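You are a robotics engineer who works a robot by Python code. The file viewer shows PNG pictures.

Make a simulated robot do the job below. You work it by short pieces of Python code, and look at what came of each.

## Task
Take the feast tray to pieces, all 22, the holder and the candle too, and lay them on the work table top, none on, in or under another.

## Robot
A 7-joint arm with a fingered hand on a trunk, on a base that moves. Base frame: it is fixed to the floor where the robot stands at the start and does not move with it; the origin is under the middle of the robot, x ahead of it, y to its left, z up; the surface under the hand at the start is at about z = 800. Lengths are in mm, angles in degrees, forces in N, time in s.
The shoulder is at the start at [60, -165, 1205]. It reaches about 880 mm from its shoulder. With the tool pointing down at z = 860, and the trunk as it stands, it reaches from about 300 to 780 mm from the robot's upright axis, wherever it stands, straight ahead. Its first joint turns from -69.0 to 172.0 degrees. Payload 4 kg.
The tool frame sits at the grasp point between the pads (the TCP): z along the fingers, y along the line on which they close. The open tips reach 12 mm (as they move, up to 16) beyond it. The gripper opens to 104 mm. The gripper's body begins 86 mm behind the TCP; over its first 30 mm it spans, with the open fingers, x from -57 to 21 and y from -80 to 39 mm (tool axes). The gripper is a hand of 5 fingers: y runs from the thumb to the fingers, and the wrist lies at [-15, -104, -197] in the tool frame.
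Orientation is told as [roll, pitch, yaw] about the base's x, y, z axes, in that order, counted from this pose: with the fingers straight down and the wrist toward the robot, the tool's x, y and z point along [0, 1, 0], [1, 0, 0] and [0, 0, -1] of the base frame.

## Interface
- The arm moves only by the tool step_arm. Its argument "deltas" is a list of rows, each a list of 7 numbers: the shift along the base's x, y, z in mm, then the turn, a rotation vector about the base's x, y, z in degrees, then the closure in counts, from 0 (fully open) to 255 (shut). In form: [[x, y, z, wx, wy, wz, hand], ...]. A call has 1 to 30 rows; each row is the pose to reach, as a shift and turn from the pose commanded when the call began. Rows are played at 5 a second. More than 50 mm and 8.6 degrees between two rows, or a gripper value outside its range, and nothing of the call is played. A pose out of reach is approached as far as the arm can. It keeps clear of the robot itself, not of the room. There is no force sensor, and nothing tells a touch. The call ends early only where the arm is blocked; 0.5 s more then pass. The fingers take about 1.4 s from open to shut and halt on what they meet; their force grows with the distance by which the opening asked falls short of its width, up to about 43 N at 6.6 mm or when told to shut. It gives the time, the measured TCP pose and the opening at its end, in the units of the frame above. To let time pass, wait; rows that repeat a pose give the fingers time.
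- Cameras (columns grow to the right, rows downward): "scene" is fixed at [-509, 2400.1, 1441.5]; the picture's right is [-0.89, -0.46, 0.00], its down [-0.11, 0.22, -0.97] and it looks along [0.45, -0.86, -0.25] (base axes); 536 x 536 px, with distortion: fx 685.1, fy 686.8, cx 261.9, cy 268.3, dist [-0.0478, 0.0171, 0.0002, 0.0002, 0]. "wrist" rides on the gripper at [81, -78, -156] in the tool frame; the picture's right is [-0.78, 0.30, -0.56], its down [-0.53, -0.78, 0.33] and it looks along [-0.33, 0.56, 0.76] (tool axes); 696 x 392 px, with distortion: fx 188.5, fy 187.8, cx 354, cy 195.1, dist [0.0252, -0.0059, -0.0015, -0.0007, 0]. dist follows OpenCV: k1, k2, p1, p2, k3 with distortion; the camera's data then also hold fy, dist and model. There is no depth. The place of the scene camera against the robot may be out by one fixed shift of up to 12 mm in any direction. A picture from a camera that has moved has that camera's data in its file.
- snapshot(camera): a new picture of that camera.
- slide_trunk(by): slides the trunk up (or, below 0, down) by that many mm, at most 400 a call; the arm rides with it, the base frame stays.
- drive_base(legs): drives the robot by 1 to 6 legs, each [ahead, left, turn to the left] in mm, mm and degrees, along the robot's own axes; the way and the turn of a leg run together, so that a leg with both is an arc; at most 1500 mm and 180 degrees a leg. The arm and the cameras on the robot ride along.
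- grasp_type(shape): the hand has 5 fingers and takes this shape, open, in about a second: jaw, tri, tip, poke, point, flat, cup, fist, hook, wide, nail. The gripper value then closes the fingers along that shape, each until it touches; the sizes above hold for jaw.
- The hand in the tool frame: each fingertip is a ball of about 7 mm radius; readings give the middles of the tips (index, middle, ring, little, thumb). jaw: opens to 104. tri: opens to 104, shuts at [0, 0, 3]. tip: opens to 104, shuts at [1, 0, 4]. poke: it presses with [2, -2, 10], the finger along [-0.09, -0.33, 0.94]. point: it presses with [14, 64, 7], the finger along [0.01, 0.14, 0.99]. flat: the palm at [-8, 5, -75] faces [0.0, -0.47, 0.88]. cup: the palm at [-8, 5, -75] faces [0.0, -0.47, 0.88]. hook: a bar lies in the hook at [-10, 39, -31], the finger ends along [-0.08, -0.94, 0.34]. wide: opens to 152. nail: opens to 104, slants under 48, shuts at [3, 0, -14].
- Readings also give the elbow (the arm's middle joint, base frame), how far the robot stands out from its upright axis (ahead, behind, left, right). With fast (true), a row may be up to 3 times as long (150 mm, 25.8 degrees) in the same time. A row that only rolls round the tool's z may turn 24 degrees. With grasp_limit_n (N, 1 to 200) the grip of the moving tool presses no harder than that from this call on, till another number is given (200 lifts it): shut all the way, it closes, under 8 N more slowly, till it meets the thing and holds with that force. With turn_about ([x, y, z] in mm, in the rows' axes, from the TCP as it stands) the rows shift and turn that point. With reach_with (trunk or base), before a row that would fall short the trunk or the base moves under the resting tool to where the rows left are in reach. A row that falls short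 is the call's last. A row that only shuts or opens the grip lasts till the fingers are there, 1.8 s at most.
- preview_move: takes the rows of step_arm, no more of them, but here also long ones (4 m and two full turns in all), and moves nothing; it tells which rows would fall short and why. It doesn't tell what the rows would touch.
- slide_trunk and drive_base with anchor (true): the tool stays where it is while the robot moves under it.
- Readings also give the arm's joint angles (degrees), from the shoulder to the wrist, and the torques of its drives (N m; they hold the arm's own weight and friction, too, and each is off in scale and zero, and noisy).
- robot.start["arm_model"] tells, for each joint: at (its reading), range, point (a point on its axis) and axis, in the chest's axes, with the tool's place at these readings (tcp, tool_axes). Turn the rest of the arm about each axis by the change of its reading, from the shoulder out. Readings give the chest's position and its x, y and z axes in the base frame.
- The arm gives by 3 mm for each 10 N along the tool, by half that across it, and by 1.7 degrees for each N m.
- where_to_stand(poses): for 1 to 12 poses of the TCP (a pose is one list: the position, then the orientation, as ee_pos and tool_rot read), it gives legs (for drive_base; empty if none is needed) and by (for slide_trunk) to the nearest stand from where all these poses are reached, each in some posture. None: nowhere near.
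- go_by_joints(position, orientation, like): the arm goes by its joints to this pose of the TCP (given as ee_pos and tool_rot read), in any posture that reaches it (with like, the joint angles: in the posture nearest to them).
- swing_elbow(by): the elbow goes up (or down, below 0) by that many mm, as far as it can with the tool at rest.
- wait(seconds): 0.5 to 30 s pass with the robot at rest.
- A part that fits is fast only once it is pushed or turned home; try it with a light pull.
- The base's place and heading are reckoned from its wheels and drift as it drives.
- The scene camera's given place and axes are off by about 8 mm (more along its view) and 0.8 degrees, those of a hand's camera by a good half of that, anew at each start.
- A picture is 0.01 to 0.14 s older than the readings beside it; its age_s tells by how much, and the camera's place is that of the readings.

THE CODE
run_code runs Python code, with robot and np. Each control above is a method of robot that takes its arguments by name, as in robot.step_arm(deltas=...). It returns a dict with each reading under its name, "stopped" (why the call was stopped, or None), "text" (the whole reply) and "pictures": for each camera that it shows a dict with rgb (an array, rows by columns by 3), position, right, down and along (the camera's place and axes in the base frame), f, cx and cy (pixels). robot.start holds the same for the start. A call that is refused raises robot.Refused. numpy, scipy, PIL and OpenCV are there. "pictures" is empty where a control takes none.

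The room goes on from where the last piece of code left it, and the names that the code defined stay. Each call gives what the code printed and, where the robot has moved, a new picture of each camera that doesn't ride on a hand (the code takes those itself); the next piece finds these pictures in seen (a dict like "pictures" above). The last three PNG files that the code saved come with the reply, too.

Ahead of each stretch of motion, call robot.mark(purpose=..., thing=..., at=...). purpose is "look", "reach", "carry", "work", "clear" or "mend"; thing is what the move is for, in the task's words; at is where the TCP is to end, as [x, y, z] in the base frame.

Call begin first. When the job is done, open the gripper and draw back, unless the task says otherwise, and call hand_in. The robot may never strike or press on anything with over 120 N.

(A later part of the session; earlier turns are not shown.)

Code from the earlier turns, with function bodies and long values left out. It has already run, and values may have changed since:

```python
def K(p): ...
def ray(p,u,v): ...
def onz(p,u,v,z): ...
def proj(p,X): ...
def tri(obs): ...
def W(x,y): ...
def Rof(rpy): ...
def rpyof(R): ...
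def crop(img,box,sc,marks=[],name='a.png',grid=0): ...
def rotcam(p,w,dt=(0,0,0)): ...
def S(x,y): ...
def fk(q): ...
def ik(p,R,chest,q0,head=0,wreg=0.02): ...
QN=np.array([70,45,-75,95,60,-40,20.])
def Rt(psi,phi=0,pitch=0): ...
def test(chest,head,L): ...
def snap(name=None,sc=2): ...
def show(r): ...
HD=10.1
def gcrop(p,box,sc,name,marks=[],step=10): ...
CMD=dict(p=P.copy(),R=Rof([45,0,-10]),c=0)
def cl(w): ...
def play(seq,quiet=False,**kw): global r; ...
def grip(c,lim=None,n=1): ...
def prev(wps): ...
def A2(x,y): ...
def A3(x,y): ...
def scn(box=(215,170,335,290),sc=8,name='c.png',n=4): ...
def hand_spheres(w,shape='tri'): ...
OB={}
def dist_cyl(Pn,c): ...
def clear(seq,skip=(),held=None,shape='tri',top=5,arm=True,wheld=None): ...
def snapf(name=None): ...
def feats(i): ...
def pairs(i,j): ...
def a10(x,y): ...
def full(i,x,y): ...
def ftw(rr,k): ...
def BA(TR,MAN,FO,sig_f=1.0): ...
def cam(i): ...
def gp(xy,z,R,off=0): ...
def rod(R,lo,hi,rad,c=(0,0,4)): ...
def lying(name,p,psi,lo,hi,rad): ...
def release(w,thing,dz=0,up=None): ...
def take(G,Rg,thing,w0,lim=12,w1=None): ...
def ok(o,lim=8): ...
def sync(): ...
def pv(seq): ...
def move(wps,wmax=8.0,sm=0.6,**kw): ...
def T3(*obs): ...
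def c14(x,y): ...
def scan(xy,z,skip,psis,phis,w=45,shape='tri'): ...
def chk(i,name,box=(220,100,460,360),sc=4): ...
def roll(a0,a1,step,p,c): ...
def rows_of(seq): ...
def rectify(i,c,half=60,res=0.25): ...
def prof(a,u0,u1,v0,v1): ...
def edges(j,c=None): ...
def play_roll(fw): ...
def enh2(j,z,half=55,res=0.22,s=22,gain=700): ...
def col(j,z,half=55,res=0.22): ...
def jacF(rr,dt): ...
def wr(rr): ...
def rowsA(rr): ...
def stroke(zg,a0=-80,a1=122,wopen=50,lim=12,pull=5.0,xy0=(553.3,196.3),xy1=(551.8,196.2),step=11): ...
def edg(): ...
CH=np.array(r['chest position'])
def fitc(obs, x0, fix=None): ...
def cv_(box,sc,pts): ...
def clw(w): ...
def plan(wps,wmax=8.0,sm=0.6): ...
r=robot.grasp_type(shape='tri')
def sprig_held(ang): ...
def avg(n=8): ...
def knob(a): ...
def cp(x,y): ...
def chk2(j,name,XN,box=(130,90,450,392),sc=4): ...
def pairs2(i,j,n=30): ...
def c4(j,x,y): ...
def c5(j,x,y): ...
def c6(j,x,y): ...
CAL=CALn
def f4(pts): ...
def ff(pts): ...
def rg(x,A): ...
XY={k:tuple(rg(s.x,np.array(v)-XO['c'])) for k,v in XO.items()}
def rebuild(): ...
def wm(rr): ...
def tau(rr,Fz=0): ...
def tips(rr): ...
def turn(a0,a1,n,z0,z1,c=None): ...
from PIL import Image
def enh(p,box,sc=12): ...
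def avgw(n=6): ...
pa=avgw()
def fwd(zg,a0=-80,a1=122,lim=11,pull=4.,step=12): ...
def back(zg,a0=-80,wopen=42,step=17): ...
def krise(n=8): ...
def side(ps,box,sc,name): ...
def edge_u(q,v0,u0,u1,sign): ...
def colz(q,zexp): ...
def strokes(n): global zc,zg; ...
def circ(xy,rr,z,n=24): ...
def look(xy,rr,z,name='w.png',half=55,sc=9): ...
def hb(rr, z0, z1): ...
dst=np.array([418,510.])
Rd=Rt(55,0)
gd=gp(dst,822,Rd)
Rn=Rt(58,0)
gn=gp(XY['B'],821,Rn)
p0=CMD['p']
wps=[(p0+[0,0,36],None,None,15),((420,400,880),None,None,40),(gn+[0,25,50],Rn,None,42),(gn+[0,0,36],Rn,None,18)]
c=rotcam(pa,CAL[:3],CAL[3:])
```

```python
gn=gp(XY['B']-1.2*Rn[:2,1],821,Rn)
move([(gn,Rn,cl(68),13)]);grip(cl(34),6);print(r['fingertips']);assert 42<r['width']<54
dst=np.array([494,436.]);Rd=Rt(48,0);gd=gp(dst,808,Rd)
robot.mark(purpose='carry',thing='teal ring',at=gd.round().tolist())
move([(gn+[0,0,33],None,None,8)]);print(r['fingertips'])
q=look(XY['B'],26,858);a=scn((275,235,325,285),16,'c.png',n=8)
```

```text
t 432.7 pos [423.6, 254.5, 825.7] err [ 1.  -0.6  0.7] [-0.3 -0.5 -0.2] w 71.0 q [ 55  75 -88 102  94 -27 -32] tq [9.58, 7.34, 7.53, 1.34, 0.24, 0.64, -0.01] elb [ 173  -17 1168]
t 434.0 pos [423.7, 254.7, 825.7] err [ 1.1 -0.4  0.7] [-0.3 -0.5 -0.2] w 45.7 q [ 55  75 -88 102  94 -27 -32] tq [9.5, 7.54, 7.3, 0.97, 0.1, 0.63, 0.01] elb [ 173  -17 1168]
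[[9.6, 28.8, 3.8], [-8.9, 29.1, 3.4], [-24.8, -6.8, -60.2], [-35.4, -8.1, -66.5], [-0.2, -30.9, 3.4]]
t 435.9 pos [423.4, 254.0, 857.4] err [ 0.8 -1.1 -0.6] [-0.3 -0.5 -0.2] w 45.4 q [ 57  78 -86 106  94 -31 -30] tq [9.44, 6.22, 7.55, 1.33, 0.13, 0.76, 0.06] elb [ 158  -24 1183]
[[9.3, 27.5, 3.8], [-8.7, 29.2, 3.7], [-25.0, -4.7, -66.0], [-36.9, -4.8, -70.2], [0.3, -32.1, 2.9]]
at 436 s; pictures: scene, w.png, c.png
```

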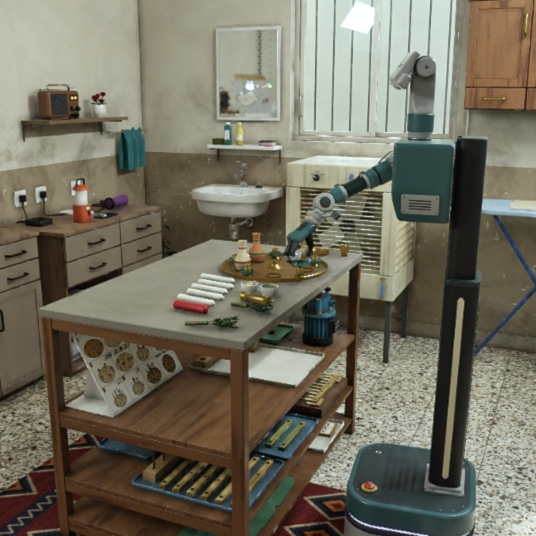

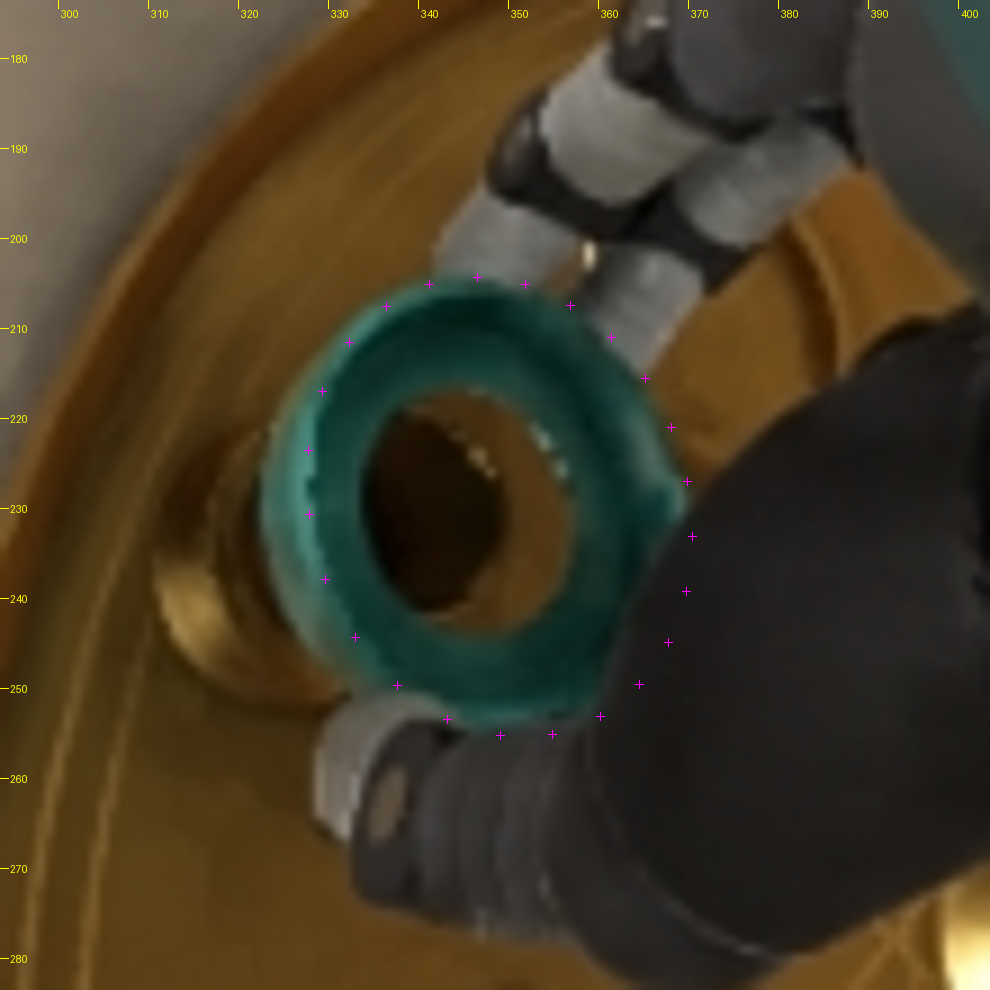

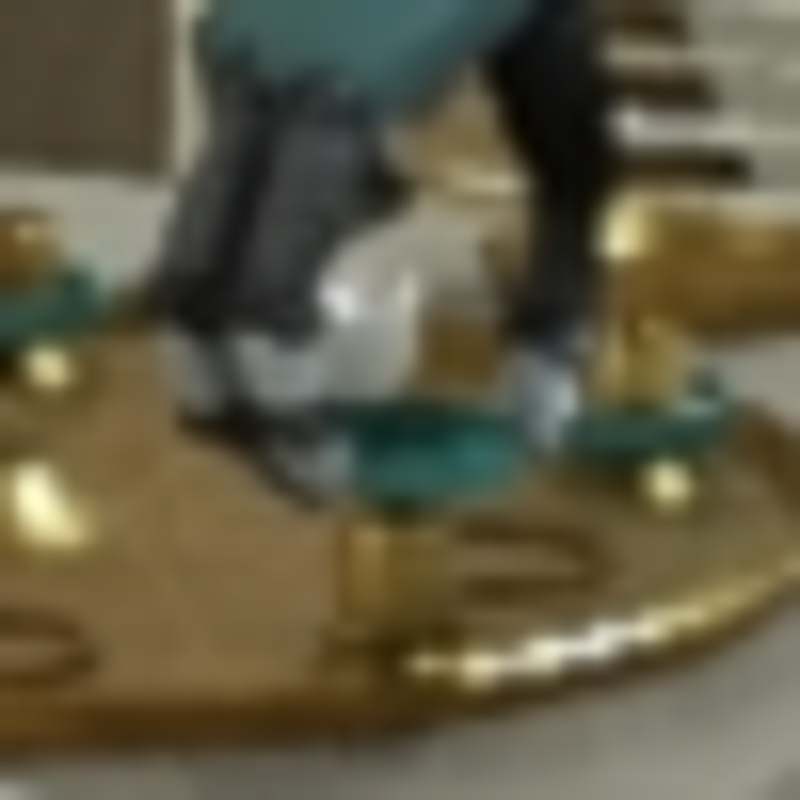

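```python
def cuponly(k): OB['s'+k]=[(*XY[k],19,800,815),(*XY[k],13,800,839)]
cuponly('B');Rd=Rt(28,0);gd=gp(dst,807.5,Rd)
wps=[((450,330,864),Rt(46,0),None,22),(gd+[-6,-16,34],Rd,None,28),(gd+[0,0,11],None,None,14),(gd,None,None,6)]
ok(clear(plan(wps),held=hb(26,-1,11)),5);move(wps);print(r['fingertips'])
q=look(dst,26,810);a=scn((225,260,285,310),14,'c.png',n=6)
```

```text
13 rows [('table', (-1, 12)), ('sB', (9, 0)), ('nutsP', (16, 10)), ('tray', (24, 6)), ('wA', (39, 12))] jm 34
t 439.4 pos [494.4, 435.3, 812.4] err [ 0.4 -0.7  0.9] [-0.4 -0.3 -0. ] w 45.1 q [ 53  45 -80  98  34 -49  49] tq [13.31, 2.58, 6.46, 2.85, -0.15, 0.38, 0.02] elb [ 264   96 1081]
[[9.3, 27.5, 3.8], [-8.7, 29.2, 3.7], [-25.0, -4.7, -66.0], [-36.9, -4.8, -70.2], [0.3, -32.1, 2.9]]
at 439 s; pictures: scene, w.png, c.png
```

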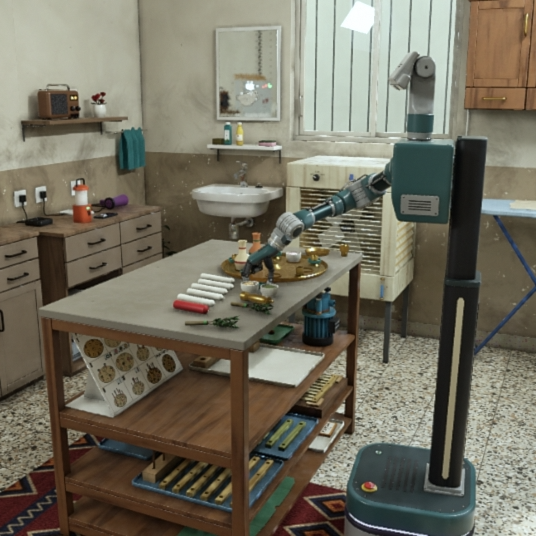

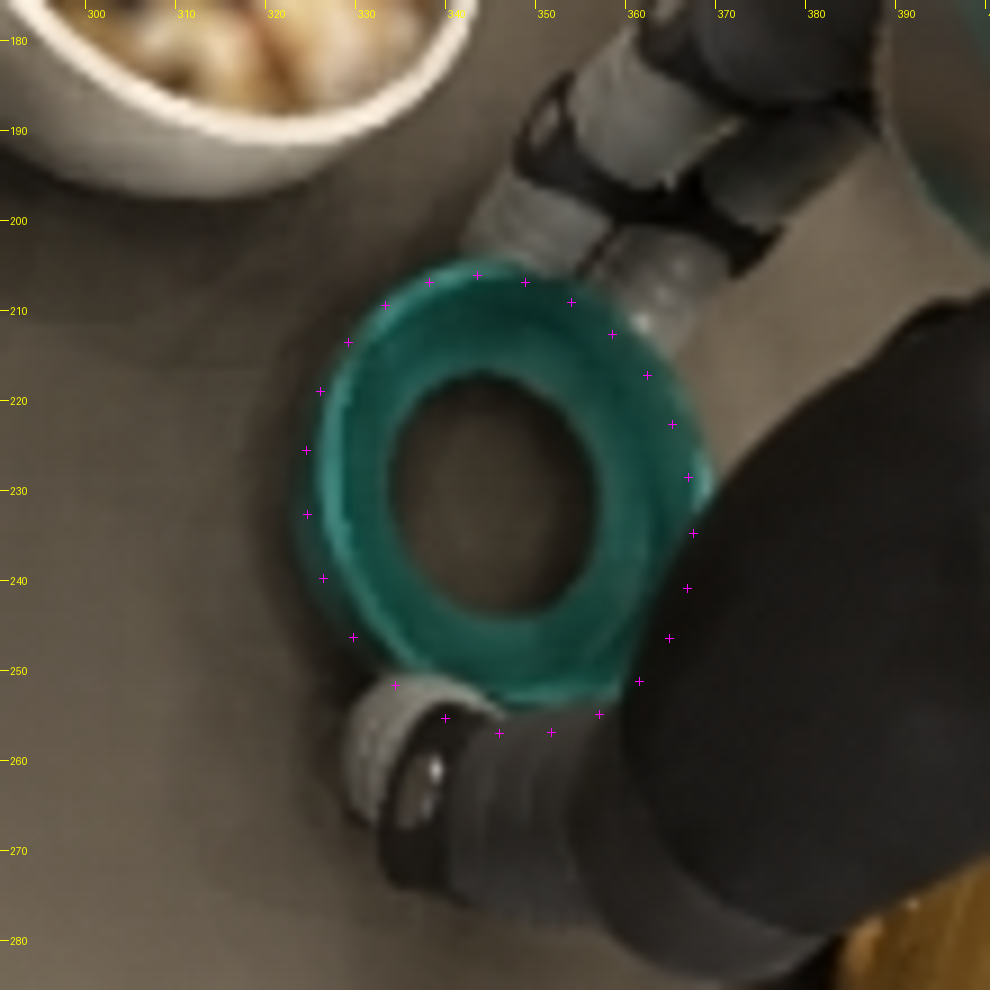

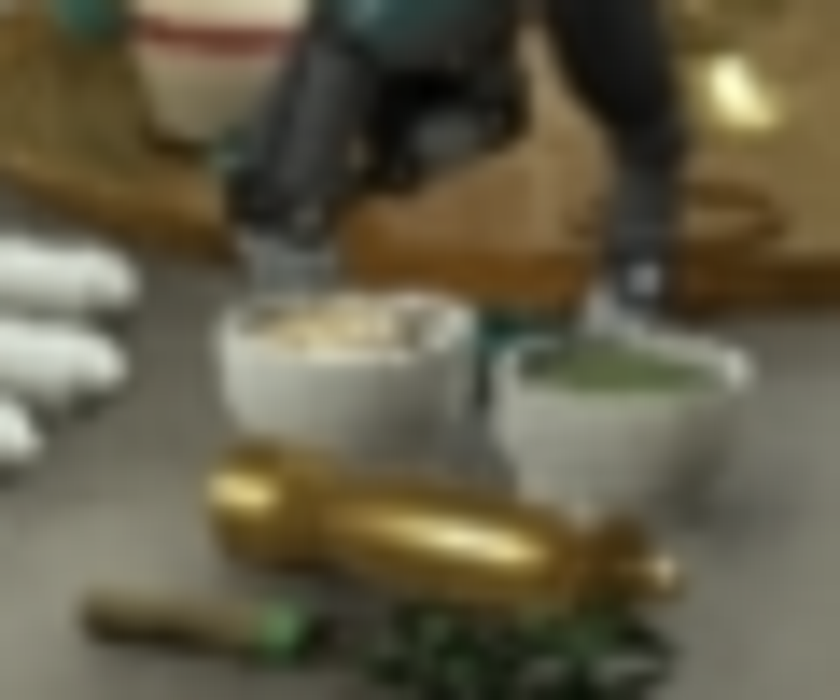

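```python
release(66,'teal ring',dz=-1.0);OB['rB']=[(*dst,26,800,811)]
Rn=Rt(-36,0);gn=gp(XY['C'],821,Rn)
robot.mark(purpose='reach',thing='teal ring',at=gn.round().tolist())
p0=CMD['p']
wps=[(p0+[0,-2,30],None,None,15),((485,350,880),Rt(14,0),None,38),(gn+[5,30,52],Rt(-32,0),None,40),(gn+[0,0,36],Rn,None,18)]
ok(clear(plan(wps)),3);move(wps)
q=look(XY['C'],26,825);Image.fromarray(q['rgb'].astype(np.uint8)).resize((1392,784),Image.BICUBIC).save('w2.png')
clear([(gn,Rn,cl(66))],skip=('sC',))
scan(XY['E'],821,('sE','v1','v2'),(-80,-70,-60),(8,14,20),w=64)
```

```text
t 441.1 pos [494.0, 435.5, 811.1] err [ 0.  -0.5  0.6] [-0.3 -0.4 -0. ] w 70.7 q [ 53  45 -80  98  34 -49  49] tq [13.38, 3.17, 6.19, 1.81, -0.24, 0.24, 0.0] elb [ 264   94 1080]
14 rows [('table', (4, 0)), ('rB', (6, 0)), ('nutsP', (20, 0)), ('pink', (23, 13)), ('sC', (24, 12))] jm 28
t 444.3 pos [444.4, 71.2, 860.9] err [ 0.6 -0.2 -0.1] [-0.2  0.  -0.1] w 66.2 q [ 41  84 -72 108  34 -59  94] tq [7.62, 10.33, 7.12, 0.45, -0.73, -0.13, 0.06] elb [ 126  -39 1195]
1 rows [('pink', (11, 0)), ('tray', (11, 0)), ('table', (12, 0)), ('dish', (102, 0)), ('sD', (106, 0))] jm 38
-80 8 [(9, 'tray'), (87, 'boss')] [ 69  13 -56   7  19 -65 100] 11.7 [ 339.  290. 1120.]
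-70 8 [(3, 'tray'), (93, 'boss')] [ 71  15 -84   9  47 -59  93] 0.4 [ 338.  281. 1119.]
-60 8 [(-3, 'tray'), (98, 'boss')] [ 68  26 -80  29  41 -60  91] 0.0 [ 327.  216. 1114.]
-80 14 [(9, 'tray'), (81, 'boss')] [ 70  18 -83  16  42 -64 110] 0.1 [ 336.  263. 1115.]
-70 14 [(3, 'tray'), (87, 'boss')] [ 67  26 -78  32  37 -63 106] 0.0 [ 324.  211. 1108.]
-60 14 [(-2, 'tray'), (91, 'boss')] [ 65  31 -75  39  36 -59  98] 0.0 [ 313.  182. 1103.]
-80 20 [(9, 'tray'), (76, 'boss')] [ 66  26 -77  34  33 -66 120] 0.0 [ 322.  212. 1102.]
-70 20 [(4, 'tray'), (81, 'boss')] [ 63  31 -73  42  30 -62 113] 0.0 [ 310.  181. 1096.]
-60 20 [(-2, 'tray'), (84, 'boss')] [ 61  35 -70  46  30 -56 104] 0.0 [ 298.  159. 1091.]
at 444 s; pictures: scene, w.png, w2.png
```

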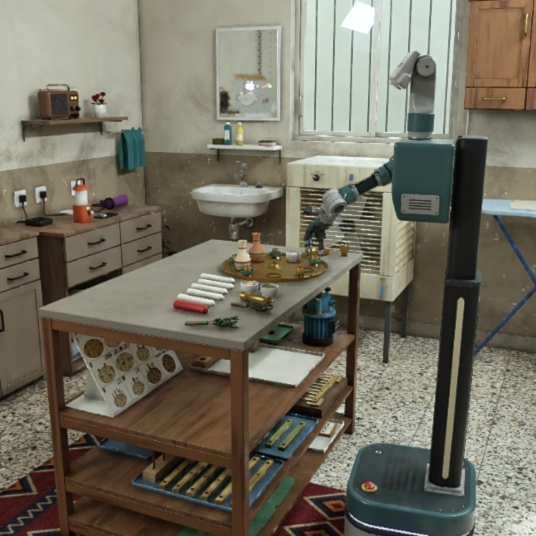

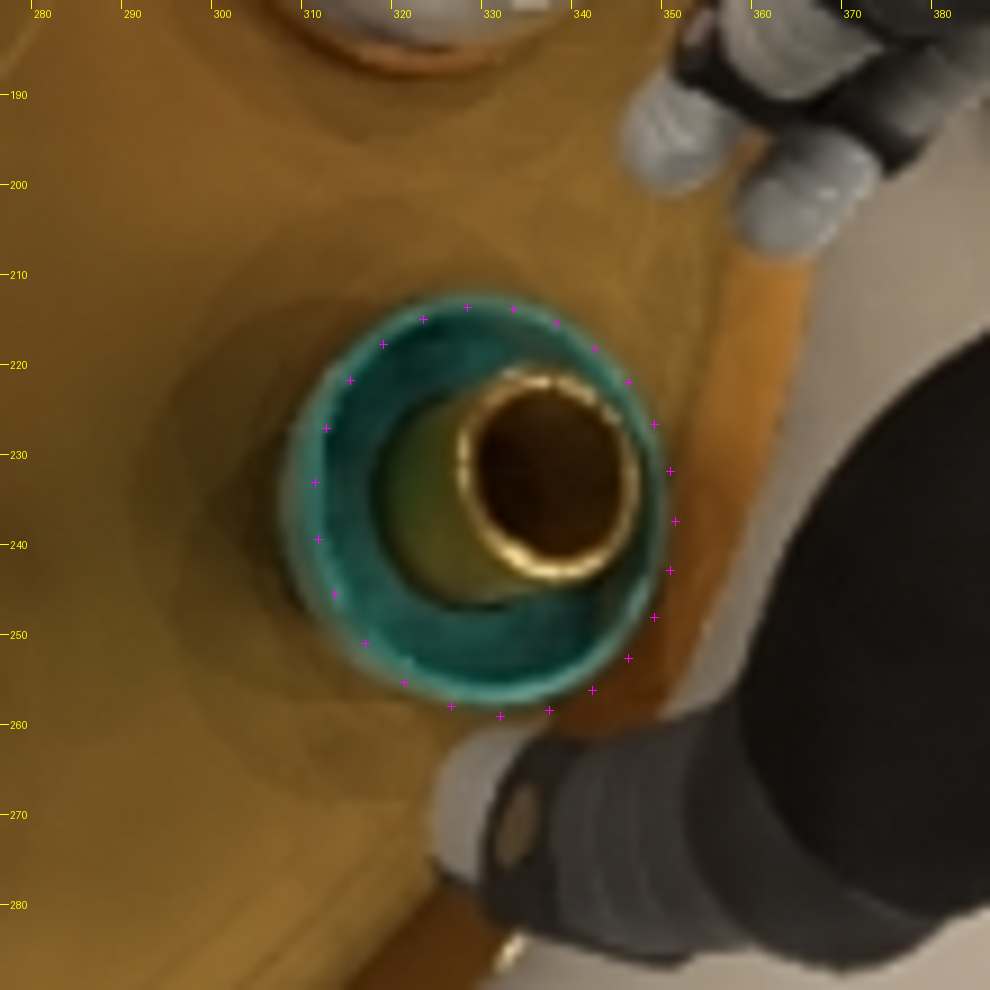

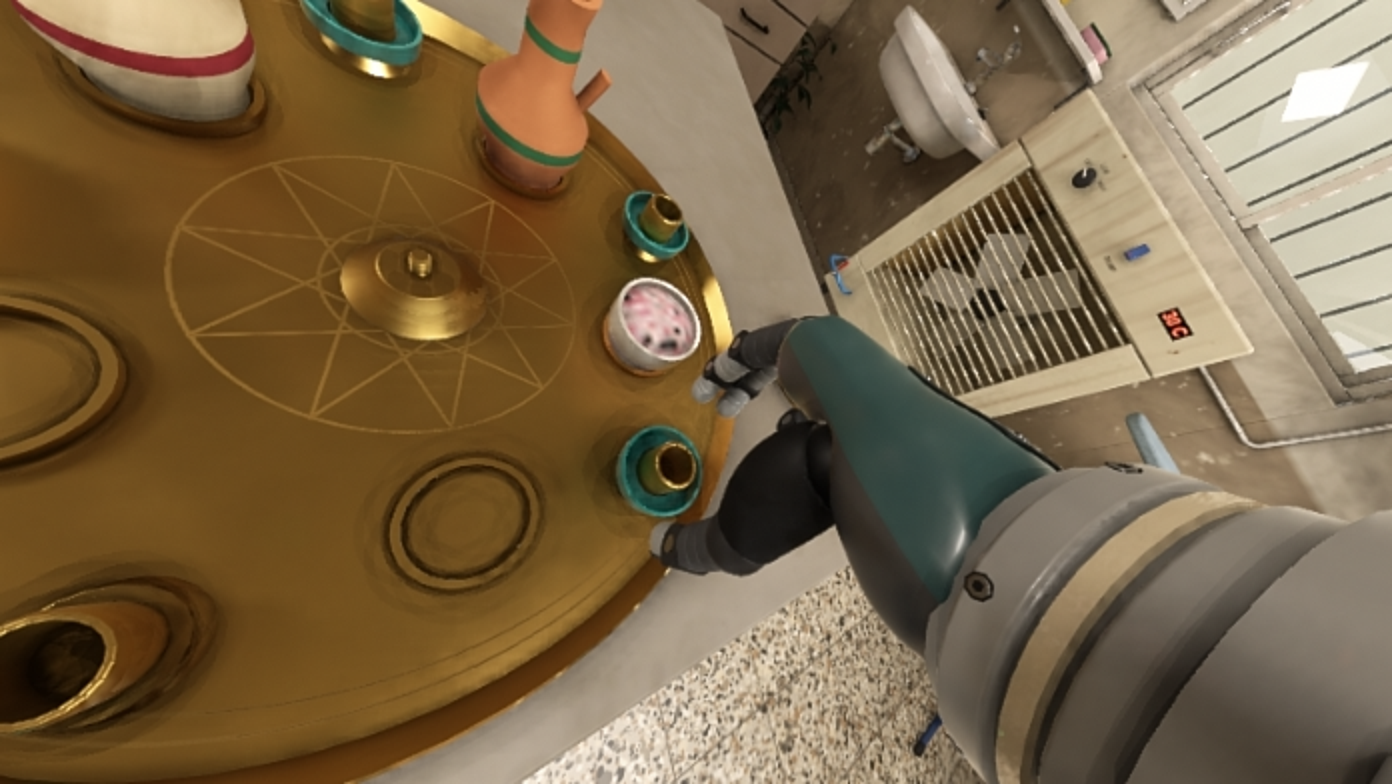

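```python
gn=gp(XY['C']-0.8*Rn[:2,1],820.5,Rn)
move([(gn,Rn,None,13)]);grip(cl(34),6);print(r['fingertips']);assert 42<r['width']<54
dst=np.array([389,4.]);Rd=Rt(-30,0);gd=gp(dst,807.5,Rd)
robot.mark(purpose='carry',thing='teal ring',at=gd.round().tolist())
cuponly('C')
wps=[(gn+[0,0,30],None,None,8),(gn+[-3,-3,40],None,None,10),(gd+[6,8,42],Rd,None,20),(gd+[0,0,12],None,None,14),(gd+[0,0,-0.5],None,None,6)]
seq=plan(wps);ok(clear(seq[5:],held=hb(26,-1,11)),5);assert pv(seq);play(seq);print(r['fingertips'])
q=look(dst,26,810);a=scn((290,230,370,290),12,'c.png',n=6)
```

```text
t 445.6 pos [442.9, 71.3, 823.8] err [-0.2 -0.5 -0.7] [-0.2  0.  -0.1] w 66.2 q [ 38  81 -73 105  29 -57  97] tq [8.03, 10.94, 7.09, 0.84, -0.71, -0.03, 0.1] elb [ 134  -33 1180]
t 446.9 pos [443.1, 71.0, 824.1] err [-0.  -0.8 -0.4] [-0.3 -0.  -0.1] w 44.0 q [ 38  81 -73 105  29 -57  97] tq [7.71, 10.61, 6.89, 0.68, -0.52, -0.01, 0.0] elb [ 134  -33 1180]
[[8.8, 29.5, 3.8], [-9.1, 28.2, 3.7], [-25.2, -6.5, -60.5], [-35.4, -6.4, -65.5], [-0.3, -30.6, 3.1]]
10 rows [('table', (-2, 9)), ('sC', (11, 1)), ('tray', (21, 5)), ('pink', (40, 0)), ('socket', (62, 9))] jm 33
t 450.3 pos [389.7, 3.9, 812.5] err [ 0.7 -0.1  1.5] [-0.3 -0.1 -0.2] w 43.7 q [ 37  92 -82 104  23 -38 100] tq [3.71, 10.76, 5.07, -0.66, -0.29, -0.07, -0.04] elb [  92  -46 1226]
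[[9.6, 27.9, 3.9], [-9.1, 28.2, 3.7], [-26.0, -5.5, -64.9], [-37.4, -6.4, -69.6], [1.0, -30.7, 2.4]]
at 450 s; pictures: scene, w.png, c.png
```

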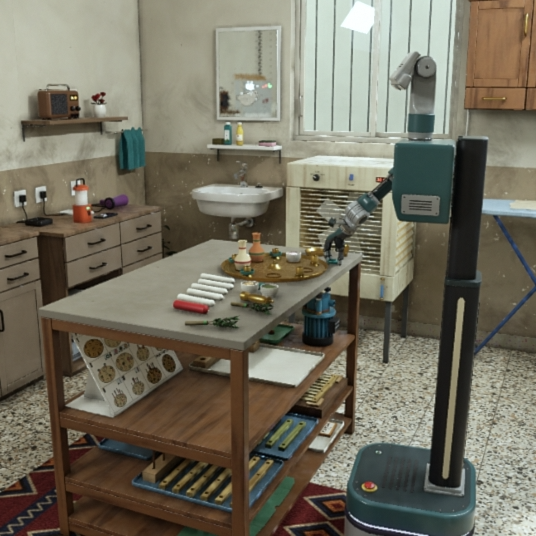

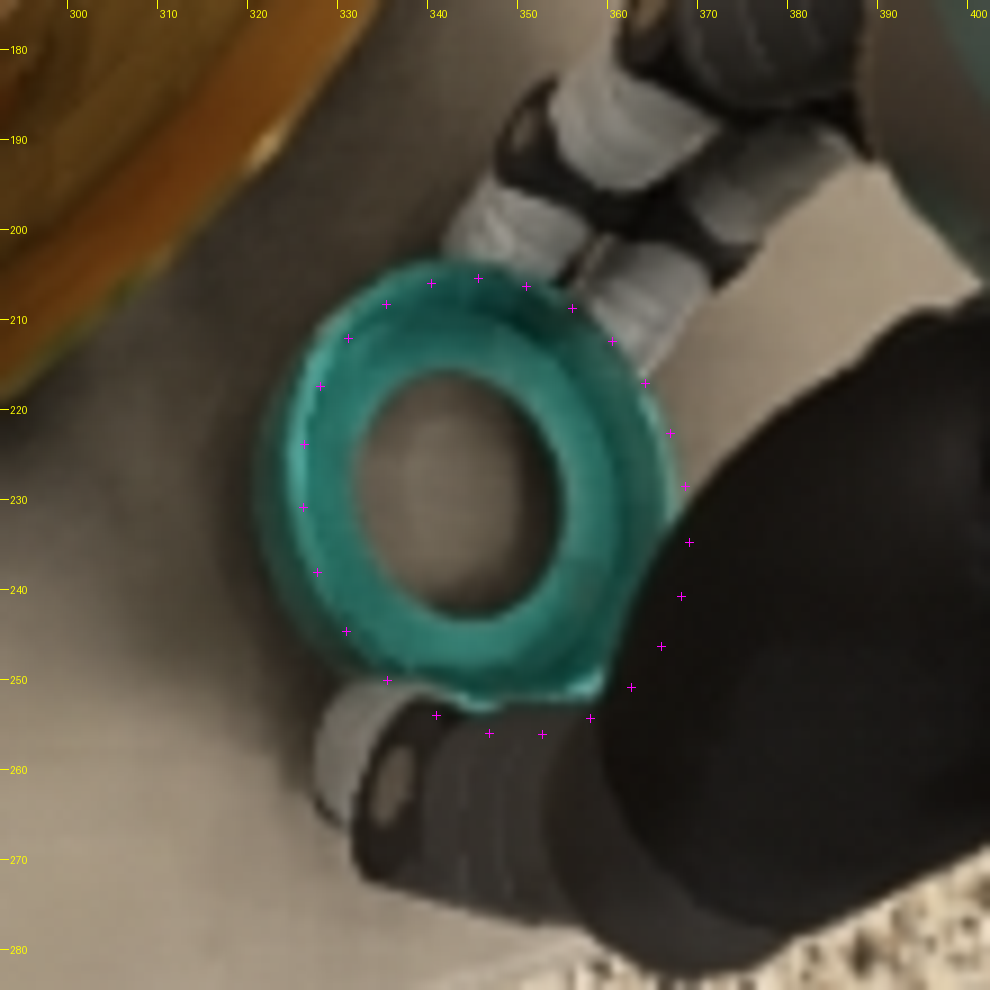

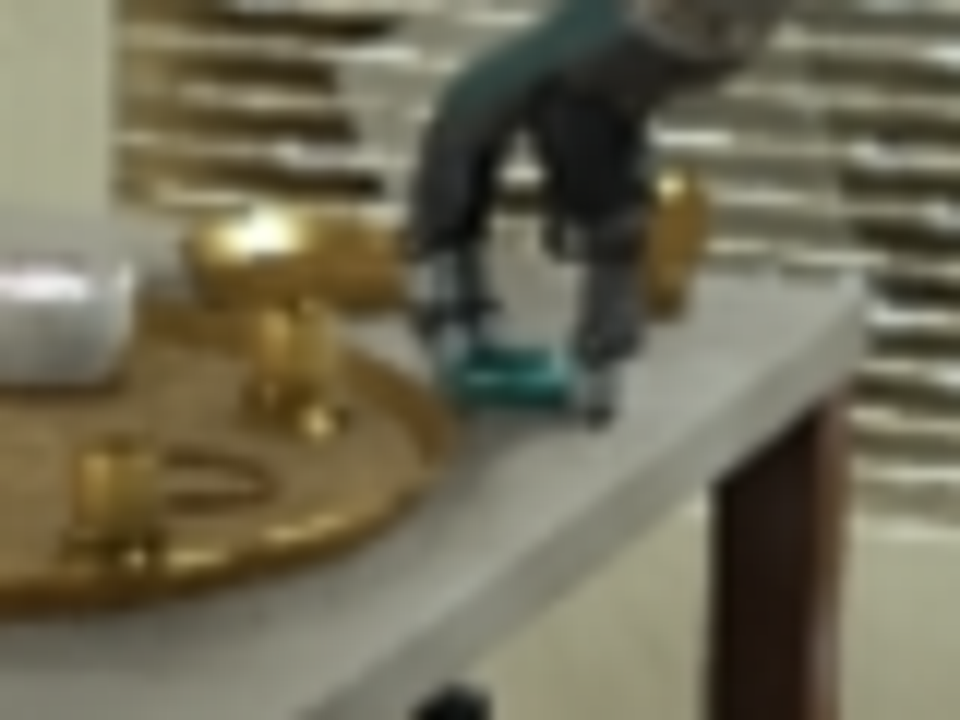

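```python
release(64,'teal ring');OB['rC']=[(*dst,26,800,811)]
Rn=Rt(8,0);gn=gp(XY['pink'],826,Rn)
robot.mark(purpose='reach',thing='pink bowl',at=gn.round().tolist())
p0=CMD['p']
wps=[(p0+[0,0,30],None,None,15),((440,22,882),Rt(-15,0),cl(76),28),(gn+[-20,-6,48],Rn,None,30),(gn+[0,0,36],Rn,None,16)]
ok(clear(plan(wps)),3);move(wps)
q=look(XY['pink'],29.2,837)
clear([(gn,Rn,cl(76))],skip=('pink',))
```

```text
t 451.8 pos [389.6, 4.5, 812.1] err [0.6 0.5 1.1] [-0.4 -0.2 -0.3] w 69.1 q [ 37  92 -82 104  22 -38 101] tq [4.49, 11.7, 5.18, -0.26, -0.16, -0.06, -0.05] elb [  94  -47 1224]
11 rows [('table', (4, 0)), ('rC', (5, 0)), ('pink', (21, 9)), ('tray', (24, 0)), ('sC', (33, 7))] jm 36
t 455.0 pos [535.4, 56.9, 866.7] err [1.2 0.  0.7] [-0.3 -0.  -0.1] w 73.8 q [ 43  78 -64  82  77 -32  10] tq [10.35, 10.97, 8.11, -0.14, 0.0, 0.72, 0.01] elb [ 151  -28 1168]
1 rows [('sD', (15, 0)), ('table', (18, 0)), ('sC', (25, 0)), ('tray', (36, 0)), ('v2', (49, 0))] jm 64
at 455 s; pictures: scene, w.png
```

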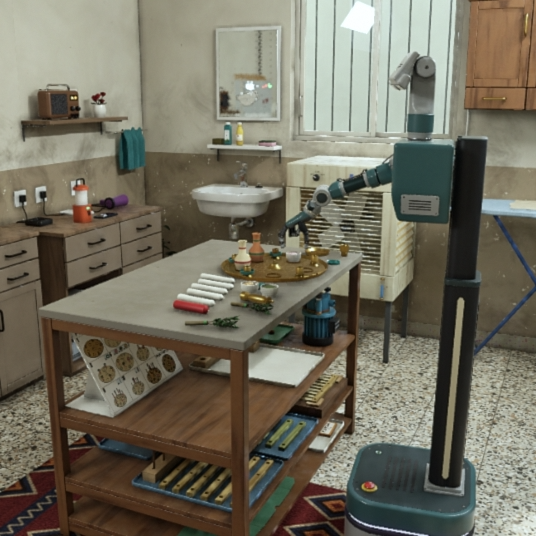

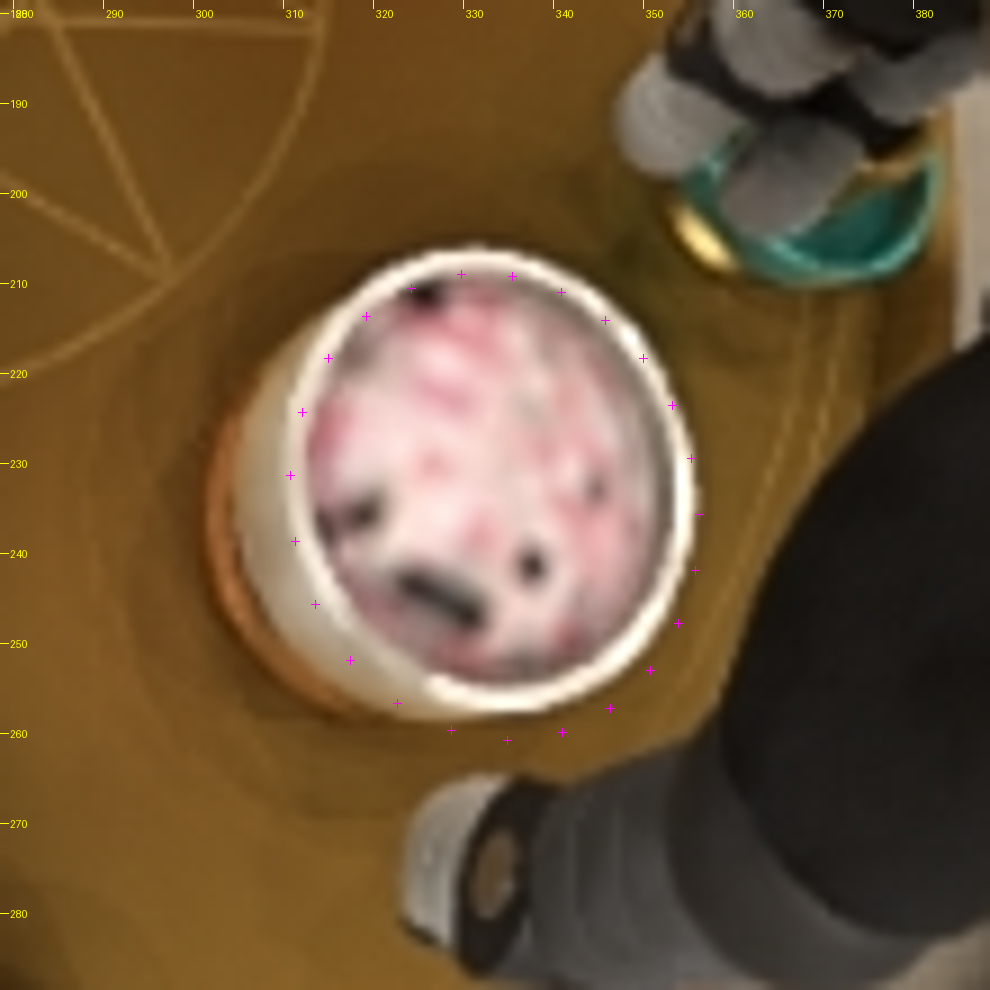

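```python
gn=gp(XY['pink']+1.8*Rn[:2,1],826,Rn)
dst=np.array([434,-57.]);Rd=Rt(16,0);gd=gp(dst,822,Rd)
ok(clear([(gd,Rd,cl(70))]),6)
move([(gn,Rn,None,14)]);grip(cl(40),9);print(r['fingertips']);assert 46<r['width']<56
OB.pop('pink')
robot.mark(purpose='carry',thing='pink bowl',at=gd.round().tolist())
wps=[(gn+[0,0,16],None,None,9),(gn+[-4,-8,42],None,None,15),(gd+[10,14,44],Rd,None,24),(gd+[0,0,12],None,None,14),(gd+[0,0,-2],None,None,6)]
ok(clear(plan(wps),held=hb(29,-7,26)));move(wps);print(r['fingertips'])
q=look(dst,29.2,833);a=scn((290,230,370,290),12,'c.png',n=6)
```

```text
1 rows [('table', (14, 0)), ('dish', (15, 0)), ('tray', (28, 0)), ('socket', (38, 0)), ('rC', (40, 0))] jm 21
t 456.2 pos [536.3, 58.6, 831.0] err [0.3 1.5 1. ] [-0.3 -0.  -0.1] w 73.8 q [ 44  75 -70  78  78 -28   9] tq [9.96, 11.71, 7.47, 0.26, -0.15, 0.85, 0.07] elb [ 158  -19 1159]
t 457.5 pos [536.3, 58.5, 831.2] err [0.3 1.4 1.2] [-0.3 -0.  -0.1] w 51.3 q [ 44  75 -70  78  78 -28   9] tq [10.38, 11.22, 7.66, 0.07, -0.12, 0.7, 0.06] elb [ 158  -19 1159]
[[8.4, 33.7, 4.2], [-8.4, 33.2, 3.7], [-25.5, -7.0, -61.2], [-36.0, -7.0, -67.0], [-0.2, -32.7, 2.9]]
16 rows [('table', (-3, 15)), ('dish', (18, 13)), ('rC', (21, 13)), ('tray', (25, 8)), ('sD', (28, 0))] jm 21
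t 461.1 pos [435.2, -58.1, 825.9] err [ 1.2 -1.1  1.9] [-0.5 -0.2 -0.3] w 51.2 q [ 38  89 -79  74 143 -22 -59] tq [5.51, 13.65, 5.88, -1.2, 0.23, 0.29, 0.05] elb [ 105  -46 1212]
[[8.4, 33.7, 4.2], [-8.4, 33.2, 3.7], [-24.8, -5.3, -64.5], [-36.6, -5.6, -69.9], [-0.2, -32.7, 2.9]]
at 461 s; pictures: scene, w.png, c.png
```

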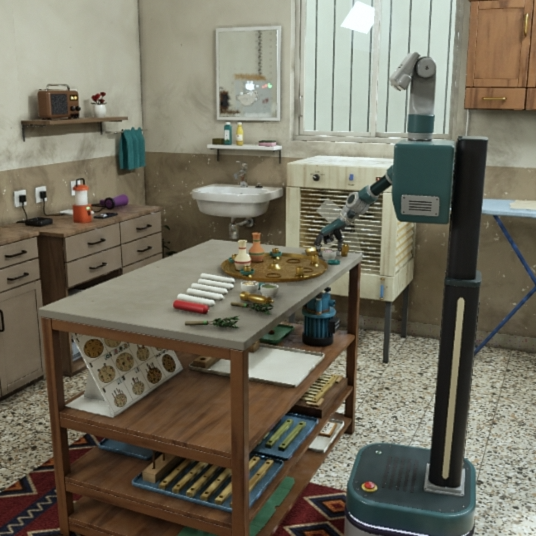

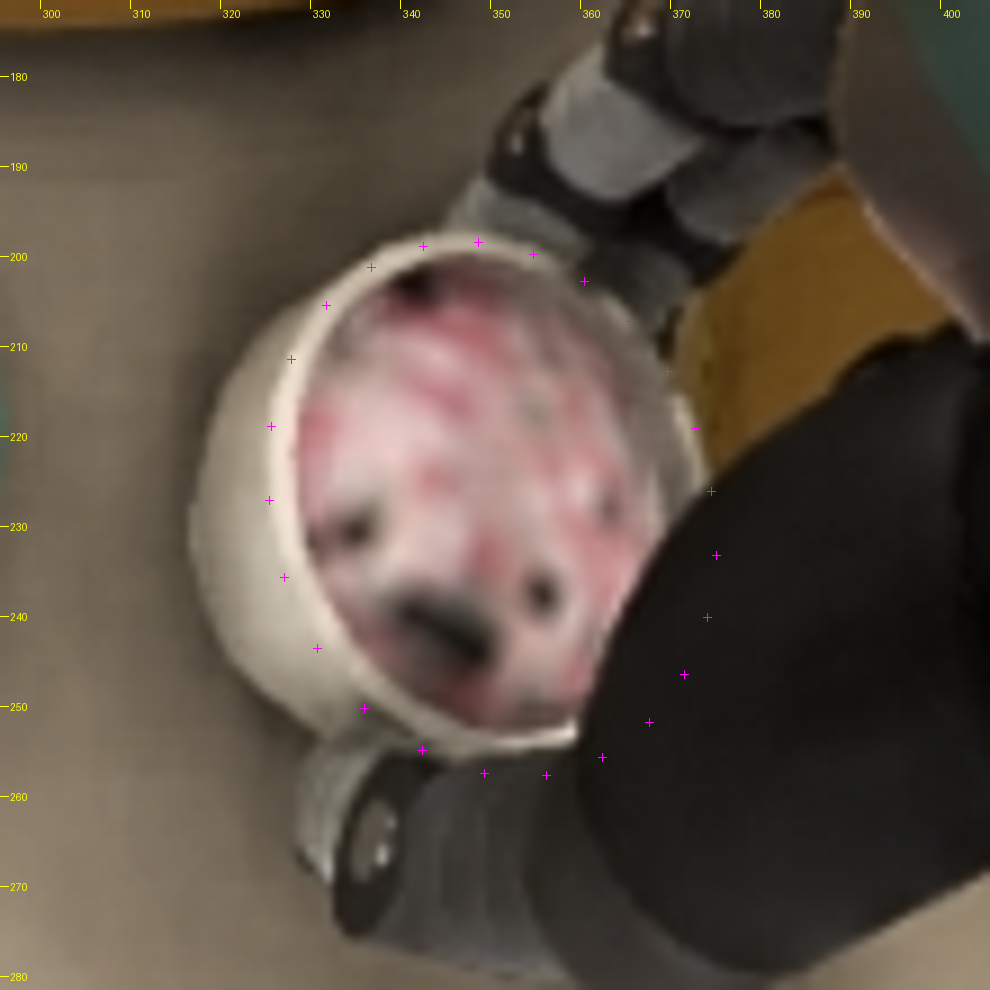

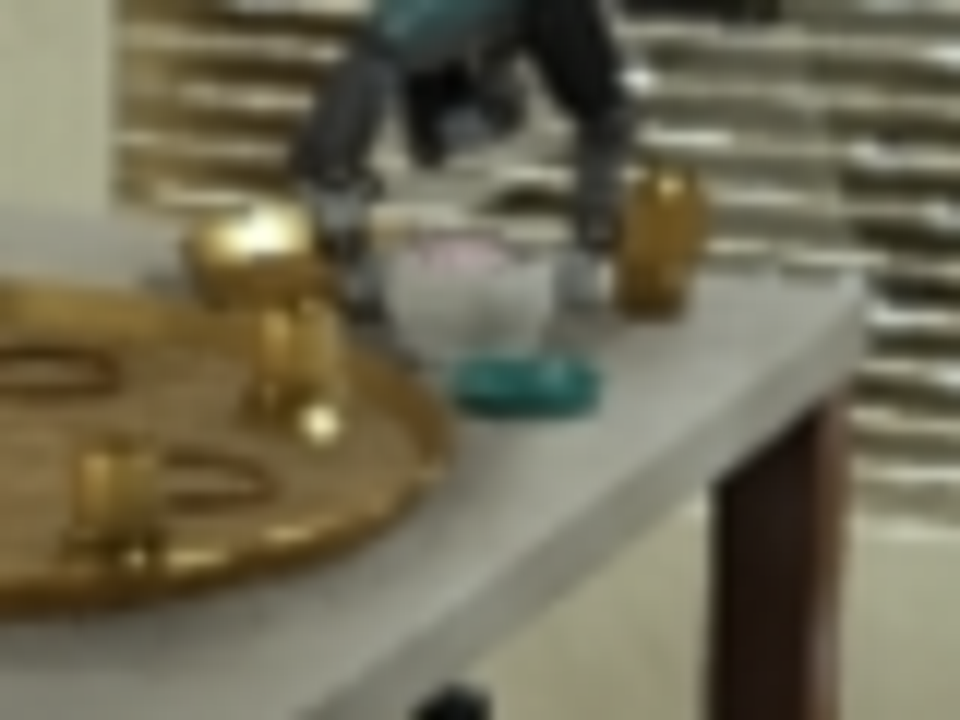

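```python
Rn=Rt(-14,0);gn=gp(XY['v2'],895,Rn)
dv=np.array([622,-82.]);Rv=Rt(-22,0)
print(ik(gp(dv,891,Rv),Rv,CH,QN,HD),ik(gp(dv,930,Rv),Rv,CH,QN,HD)[:2])
release(69,'pink bowl');OB['pinkP']=[(*dst,30,800,834)]
robot.mark(purpose='reach',thing='orange jug',at=gn.round().tolist())
p0=CMD['p']
wps=[(p0+[0,0,38],None,None,15),((520,10,925),Rt(2,0),None,35),(gn+[-25,-18,52],Rn,cl(54),35),(gn+[0,0,36],Rn,None,16)]
ok(clear(plan(wps)),3);move(wps)
q=look(XY['v2'],16,910);a=scn((240,215,290,280),14,'c.png',n=6)
clear([(gn,Rn,cl(54))])
```

```text
(array([ 62.87354438,  63.81522226, -69.83444679,  43.64436619,  75.91818634, -42.43217783,  15.10486527]), np.float64(0.015954984910260643), array([ 216.69926421,   26.09747892, 1157.11438705])) (array([ 66.94606605,  66.30409374, -70.23486219,  47.41870484,  74.44704707, -46.88941824,  16.40102195]), np.float64(0.013032852359773327))
t 462.6 pos [434.9, -56.8, 822.9] err [ 0.9  0.2 -1.1] [-0.5 -0.1 -0.2] w 68.3 q [ 38  89 -79  74 143 -22 -59] tq [6.36, 14.55, 6.62, -1.88, 0.18, 0.4, 0.05] elb [ 107  -45 1209]
14 rows [('pinkP', (4, 0)), ('dish', (17, 0)), ('table', (18, 0)), ('v2', (20, 13)), ('tray', (29, 0))] jm 22
t 465.8 pos [669.4, 117.1, 934.9] err [ 0.5 -0.6 -0.1] [-0.3  0.2  0. ] w 54.5 q [ 59  53 -56  63  50 -58  34] tq [16.26, 6.36, 6.71, 1.89, -0.47, 0.75, 0.1] elb [ 262   61 1129]
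1 rows [('v2', (10, 0)), ('tray', (73, 0)), ('sE', (79, 0)), ('table', (86, 0)), ('sD', (88, 0))] jm 60
at 466 s; pictures: scene, w.png, c.png
```

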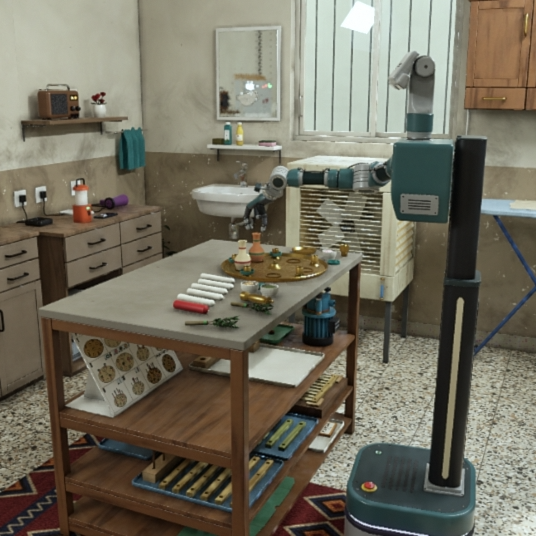

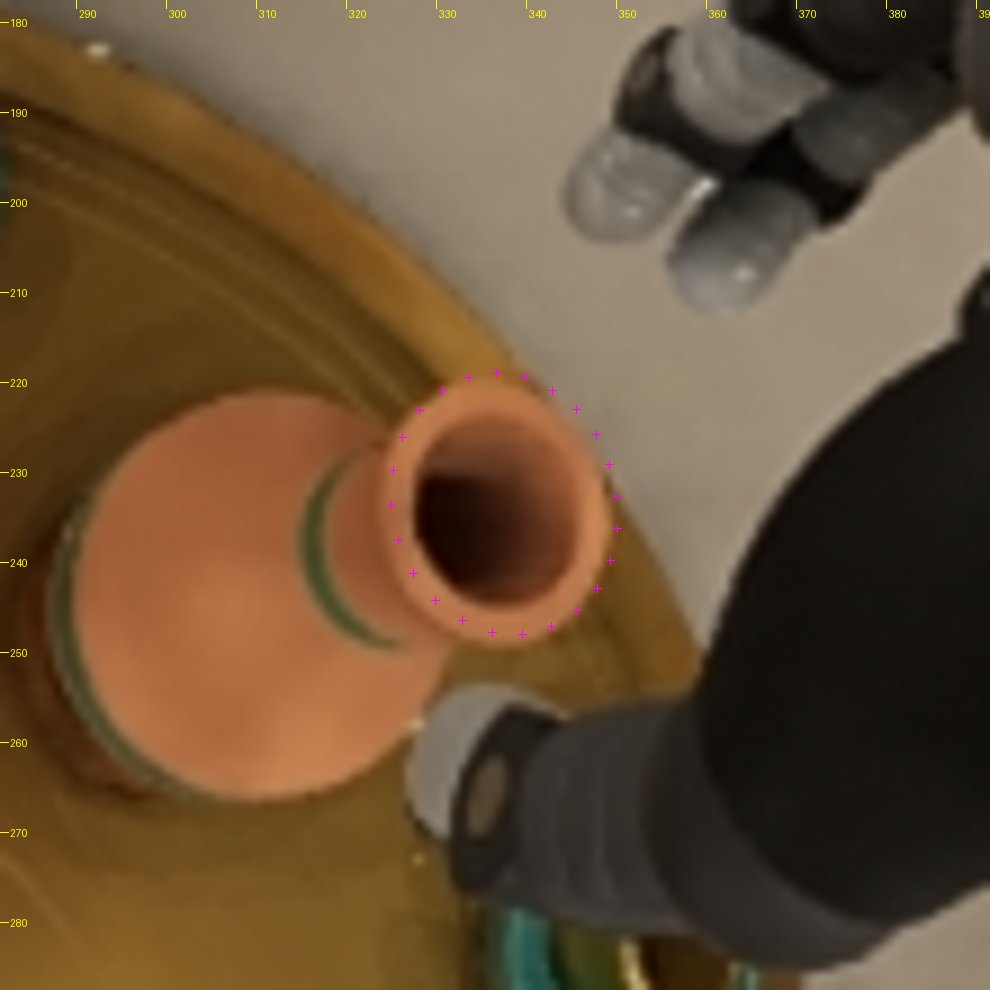

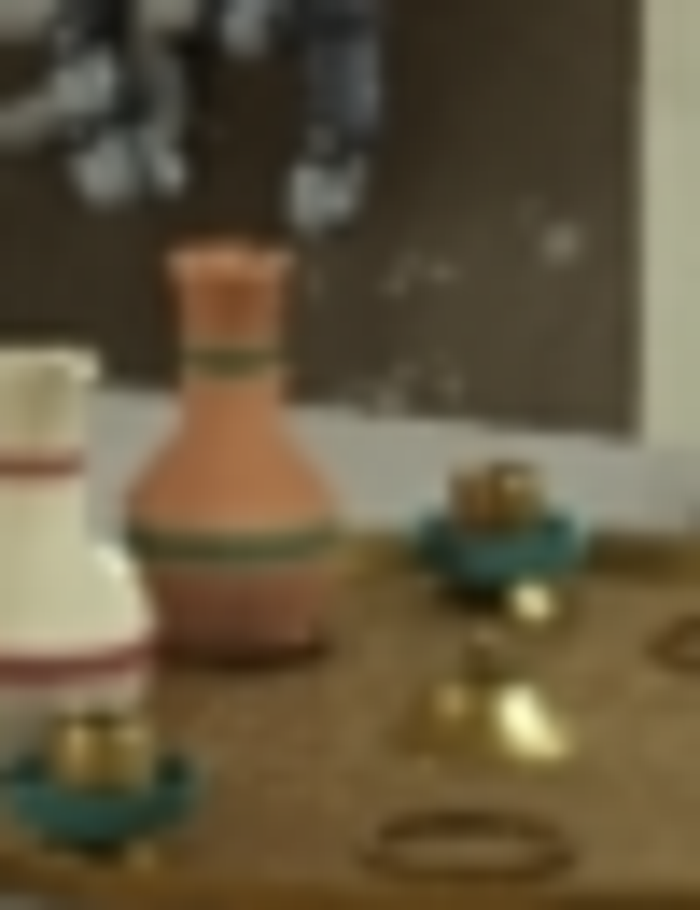

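```python
gn=gp(XY['v2']-2.4*Rn[:2,1]+1.0*Rn[:2,0],893,Rn)
move([(gn,Rn,None,13)]);grip(cl(10),12);print(r['fingertips']);assert 17<r['width']<30
robot.mark(purpose='carry',thing='orange jug',at=gp(dv,889,Rv).round().tolist())
move([(gn+[0,0,14],None,None,7),(gn+[3,-3,46],None,None,14)]);print(r['fingertips'])
q=look(XY['v2']+[2,-2],16,956);a=scn((235,205,290,280),12,'c.png',n=6)
```

```text
t 467.7 pos [667.0, 119.6, 897.4] err [0.2 0.3 0.4] [-0.3  0.1 -0. ] w 54.5 q [ 57  52 -58  61  50 -54  36] tq [16.76, 6.58, 6.9, 1.74, -0.44, 0.55, -0.01] elb [ 263   64 1117]
t 469.2 pos [667.0, 120.0, 898.1] err [0.2 0.7 1.1] [-0.3  0.1  0.1] w 20.3 q [ 57  52 -58  61  50 -54  36] tq [16.51, 7.36, 7.11, 2.31, -0.34, 0.75, 0.05] elb [ 263   64 1117]
[[10.0, 15.1, 4.1], [-7.9, 15.5, 4.0], [-25.1, -7.3, -59.8], [-36.7, -7.5, -66.9], [1.0, -18.8, 3.2]]
t 470.9 pos [670.4, 115.3, 944.3] err [ 0.6 -1.   1.3] [-0.3  0.1  0.1] w 18.8 q [ 60  54 -57  64  51 -59  34] tq [17.38, 6.95, 7.75, 2.46, -0.5, 0.71, 0.08] elb [ 263   58 1135]
[[9.0, 13.9, 4.4], [-9.3, 15.8, 4.1], [-25.2, -3.5, -65.9], [-37.1, -4.5, -71.4], [1.7, -17.2, 3.3]]
at 471 s; pictures: scene, w.png, c.png
```

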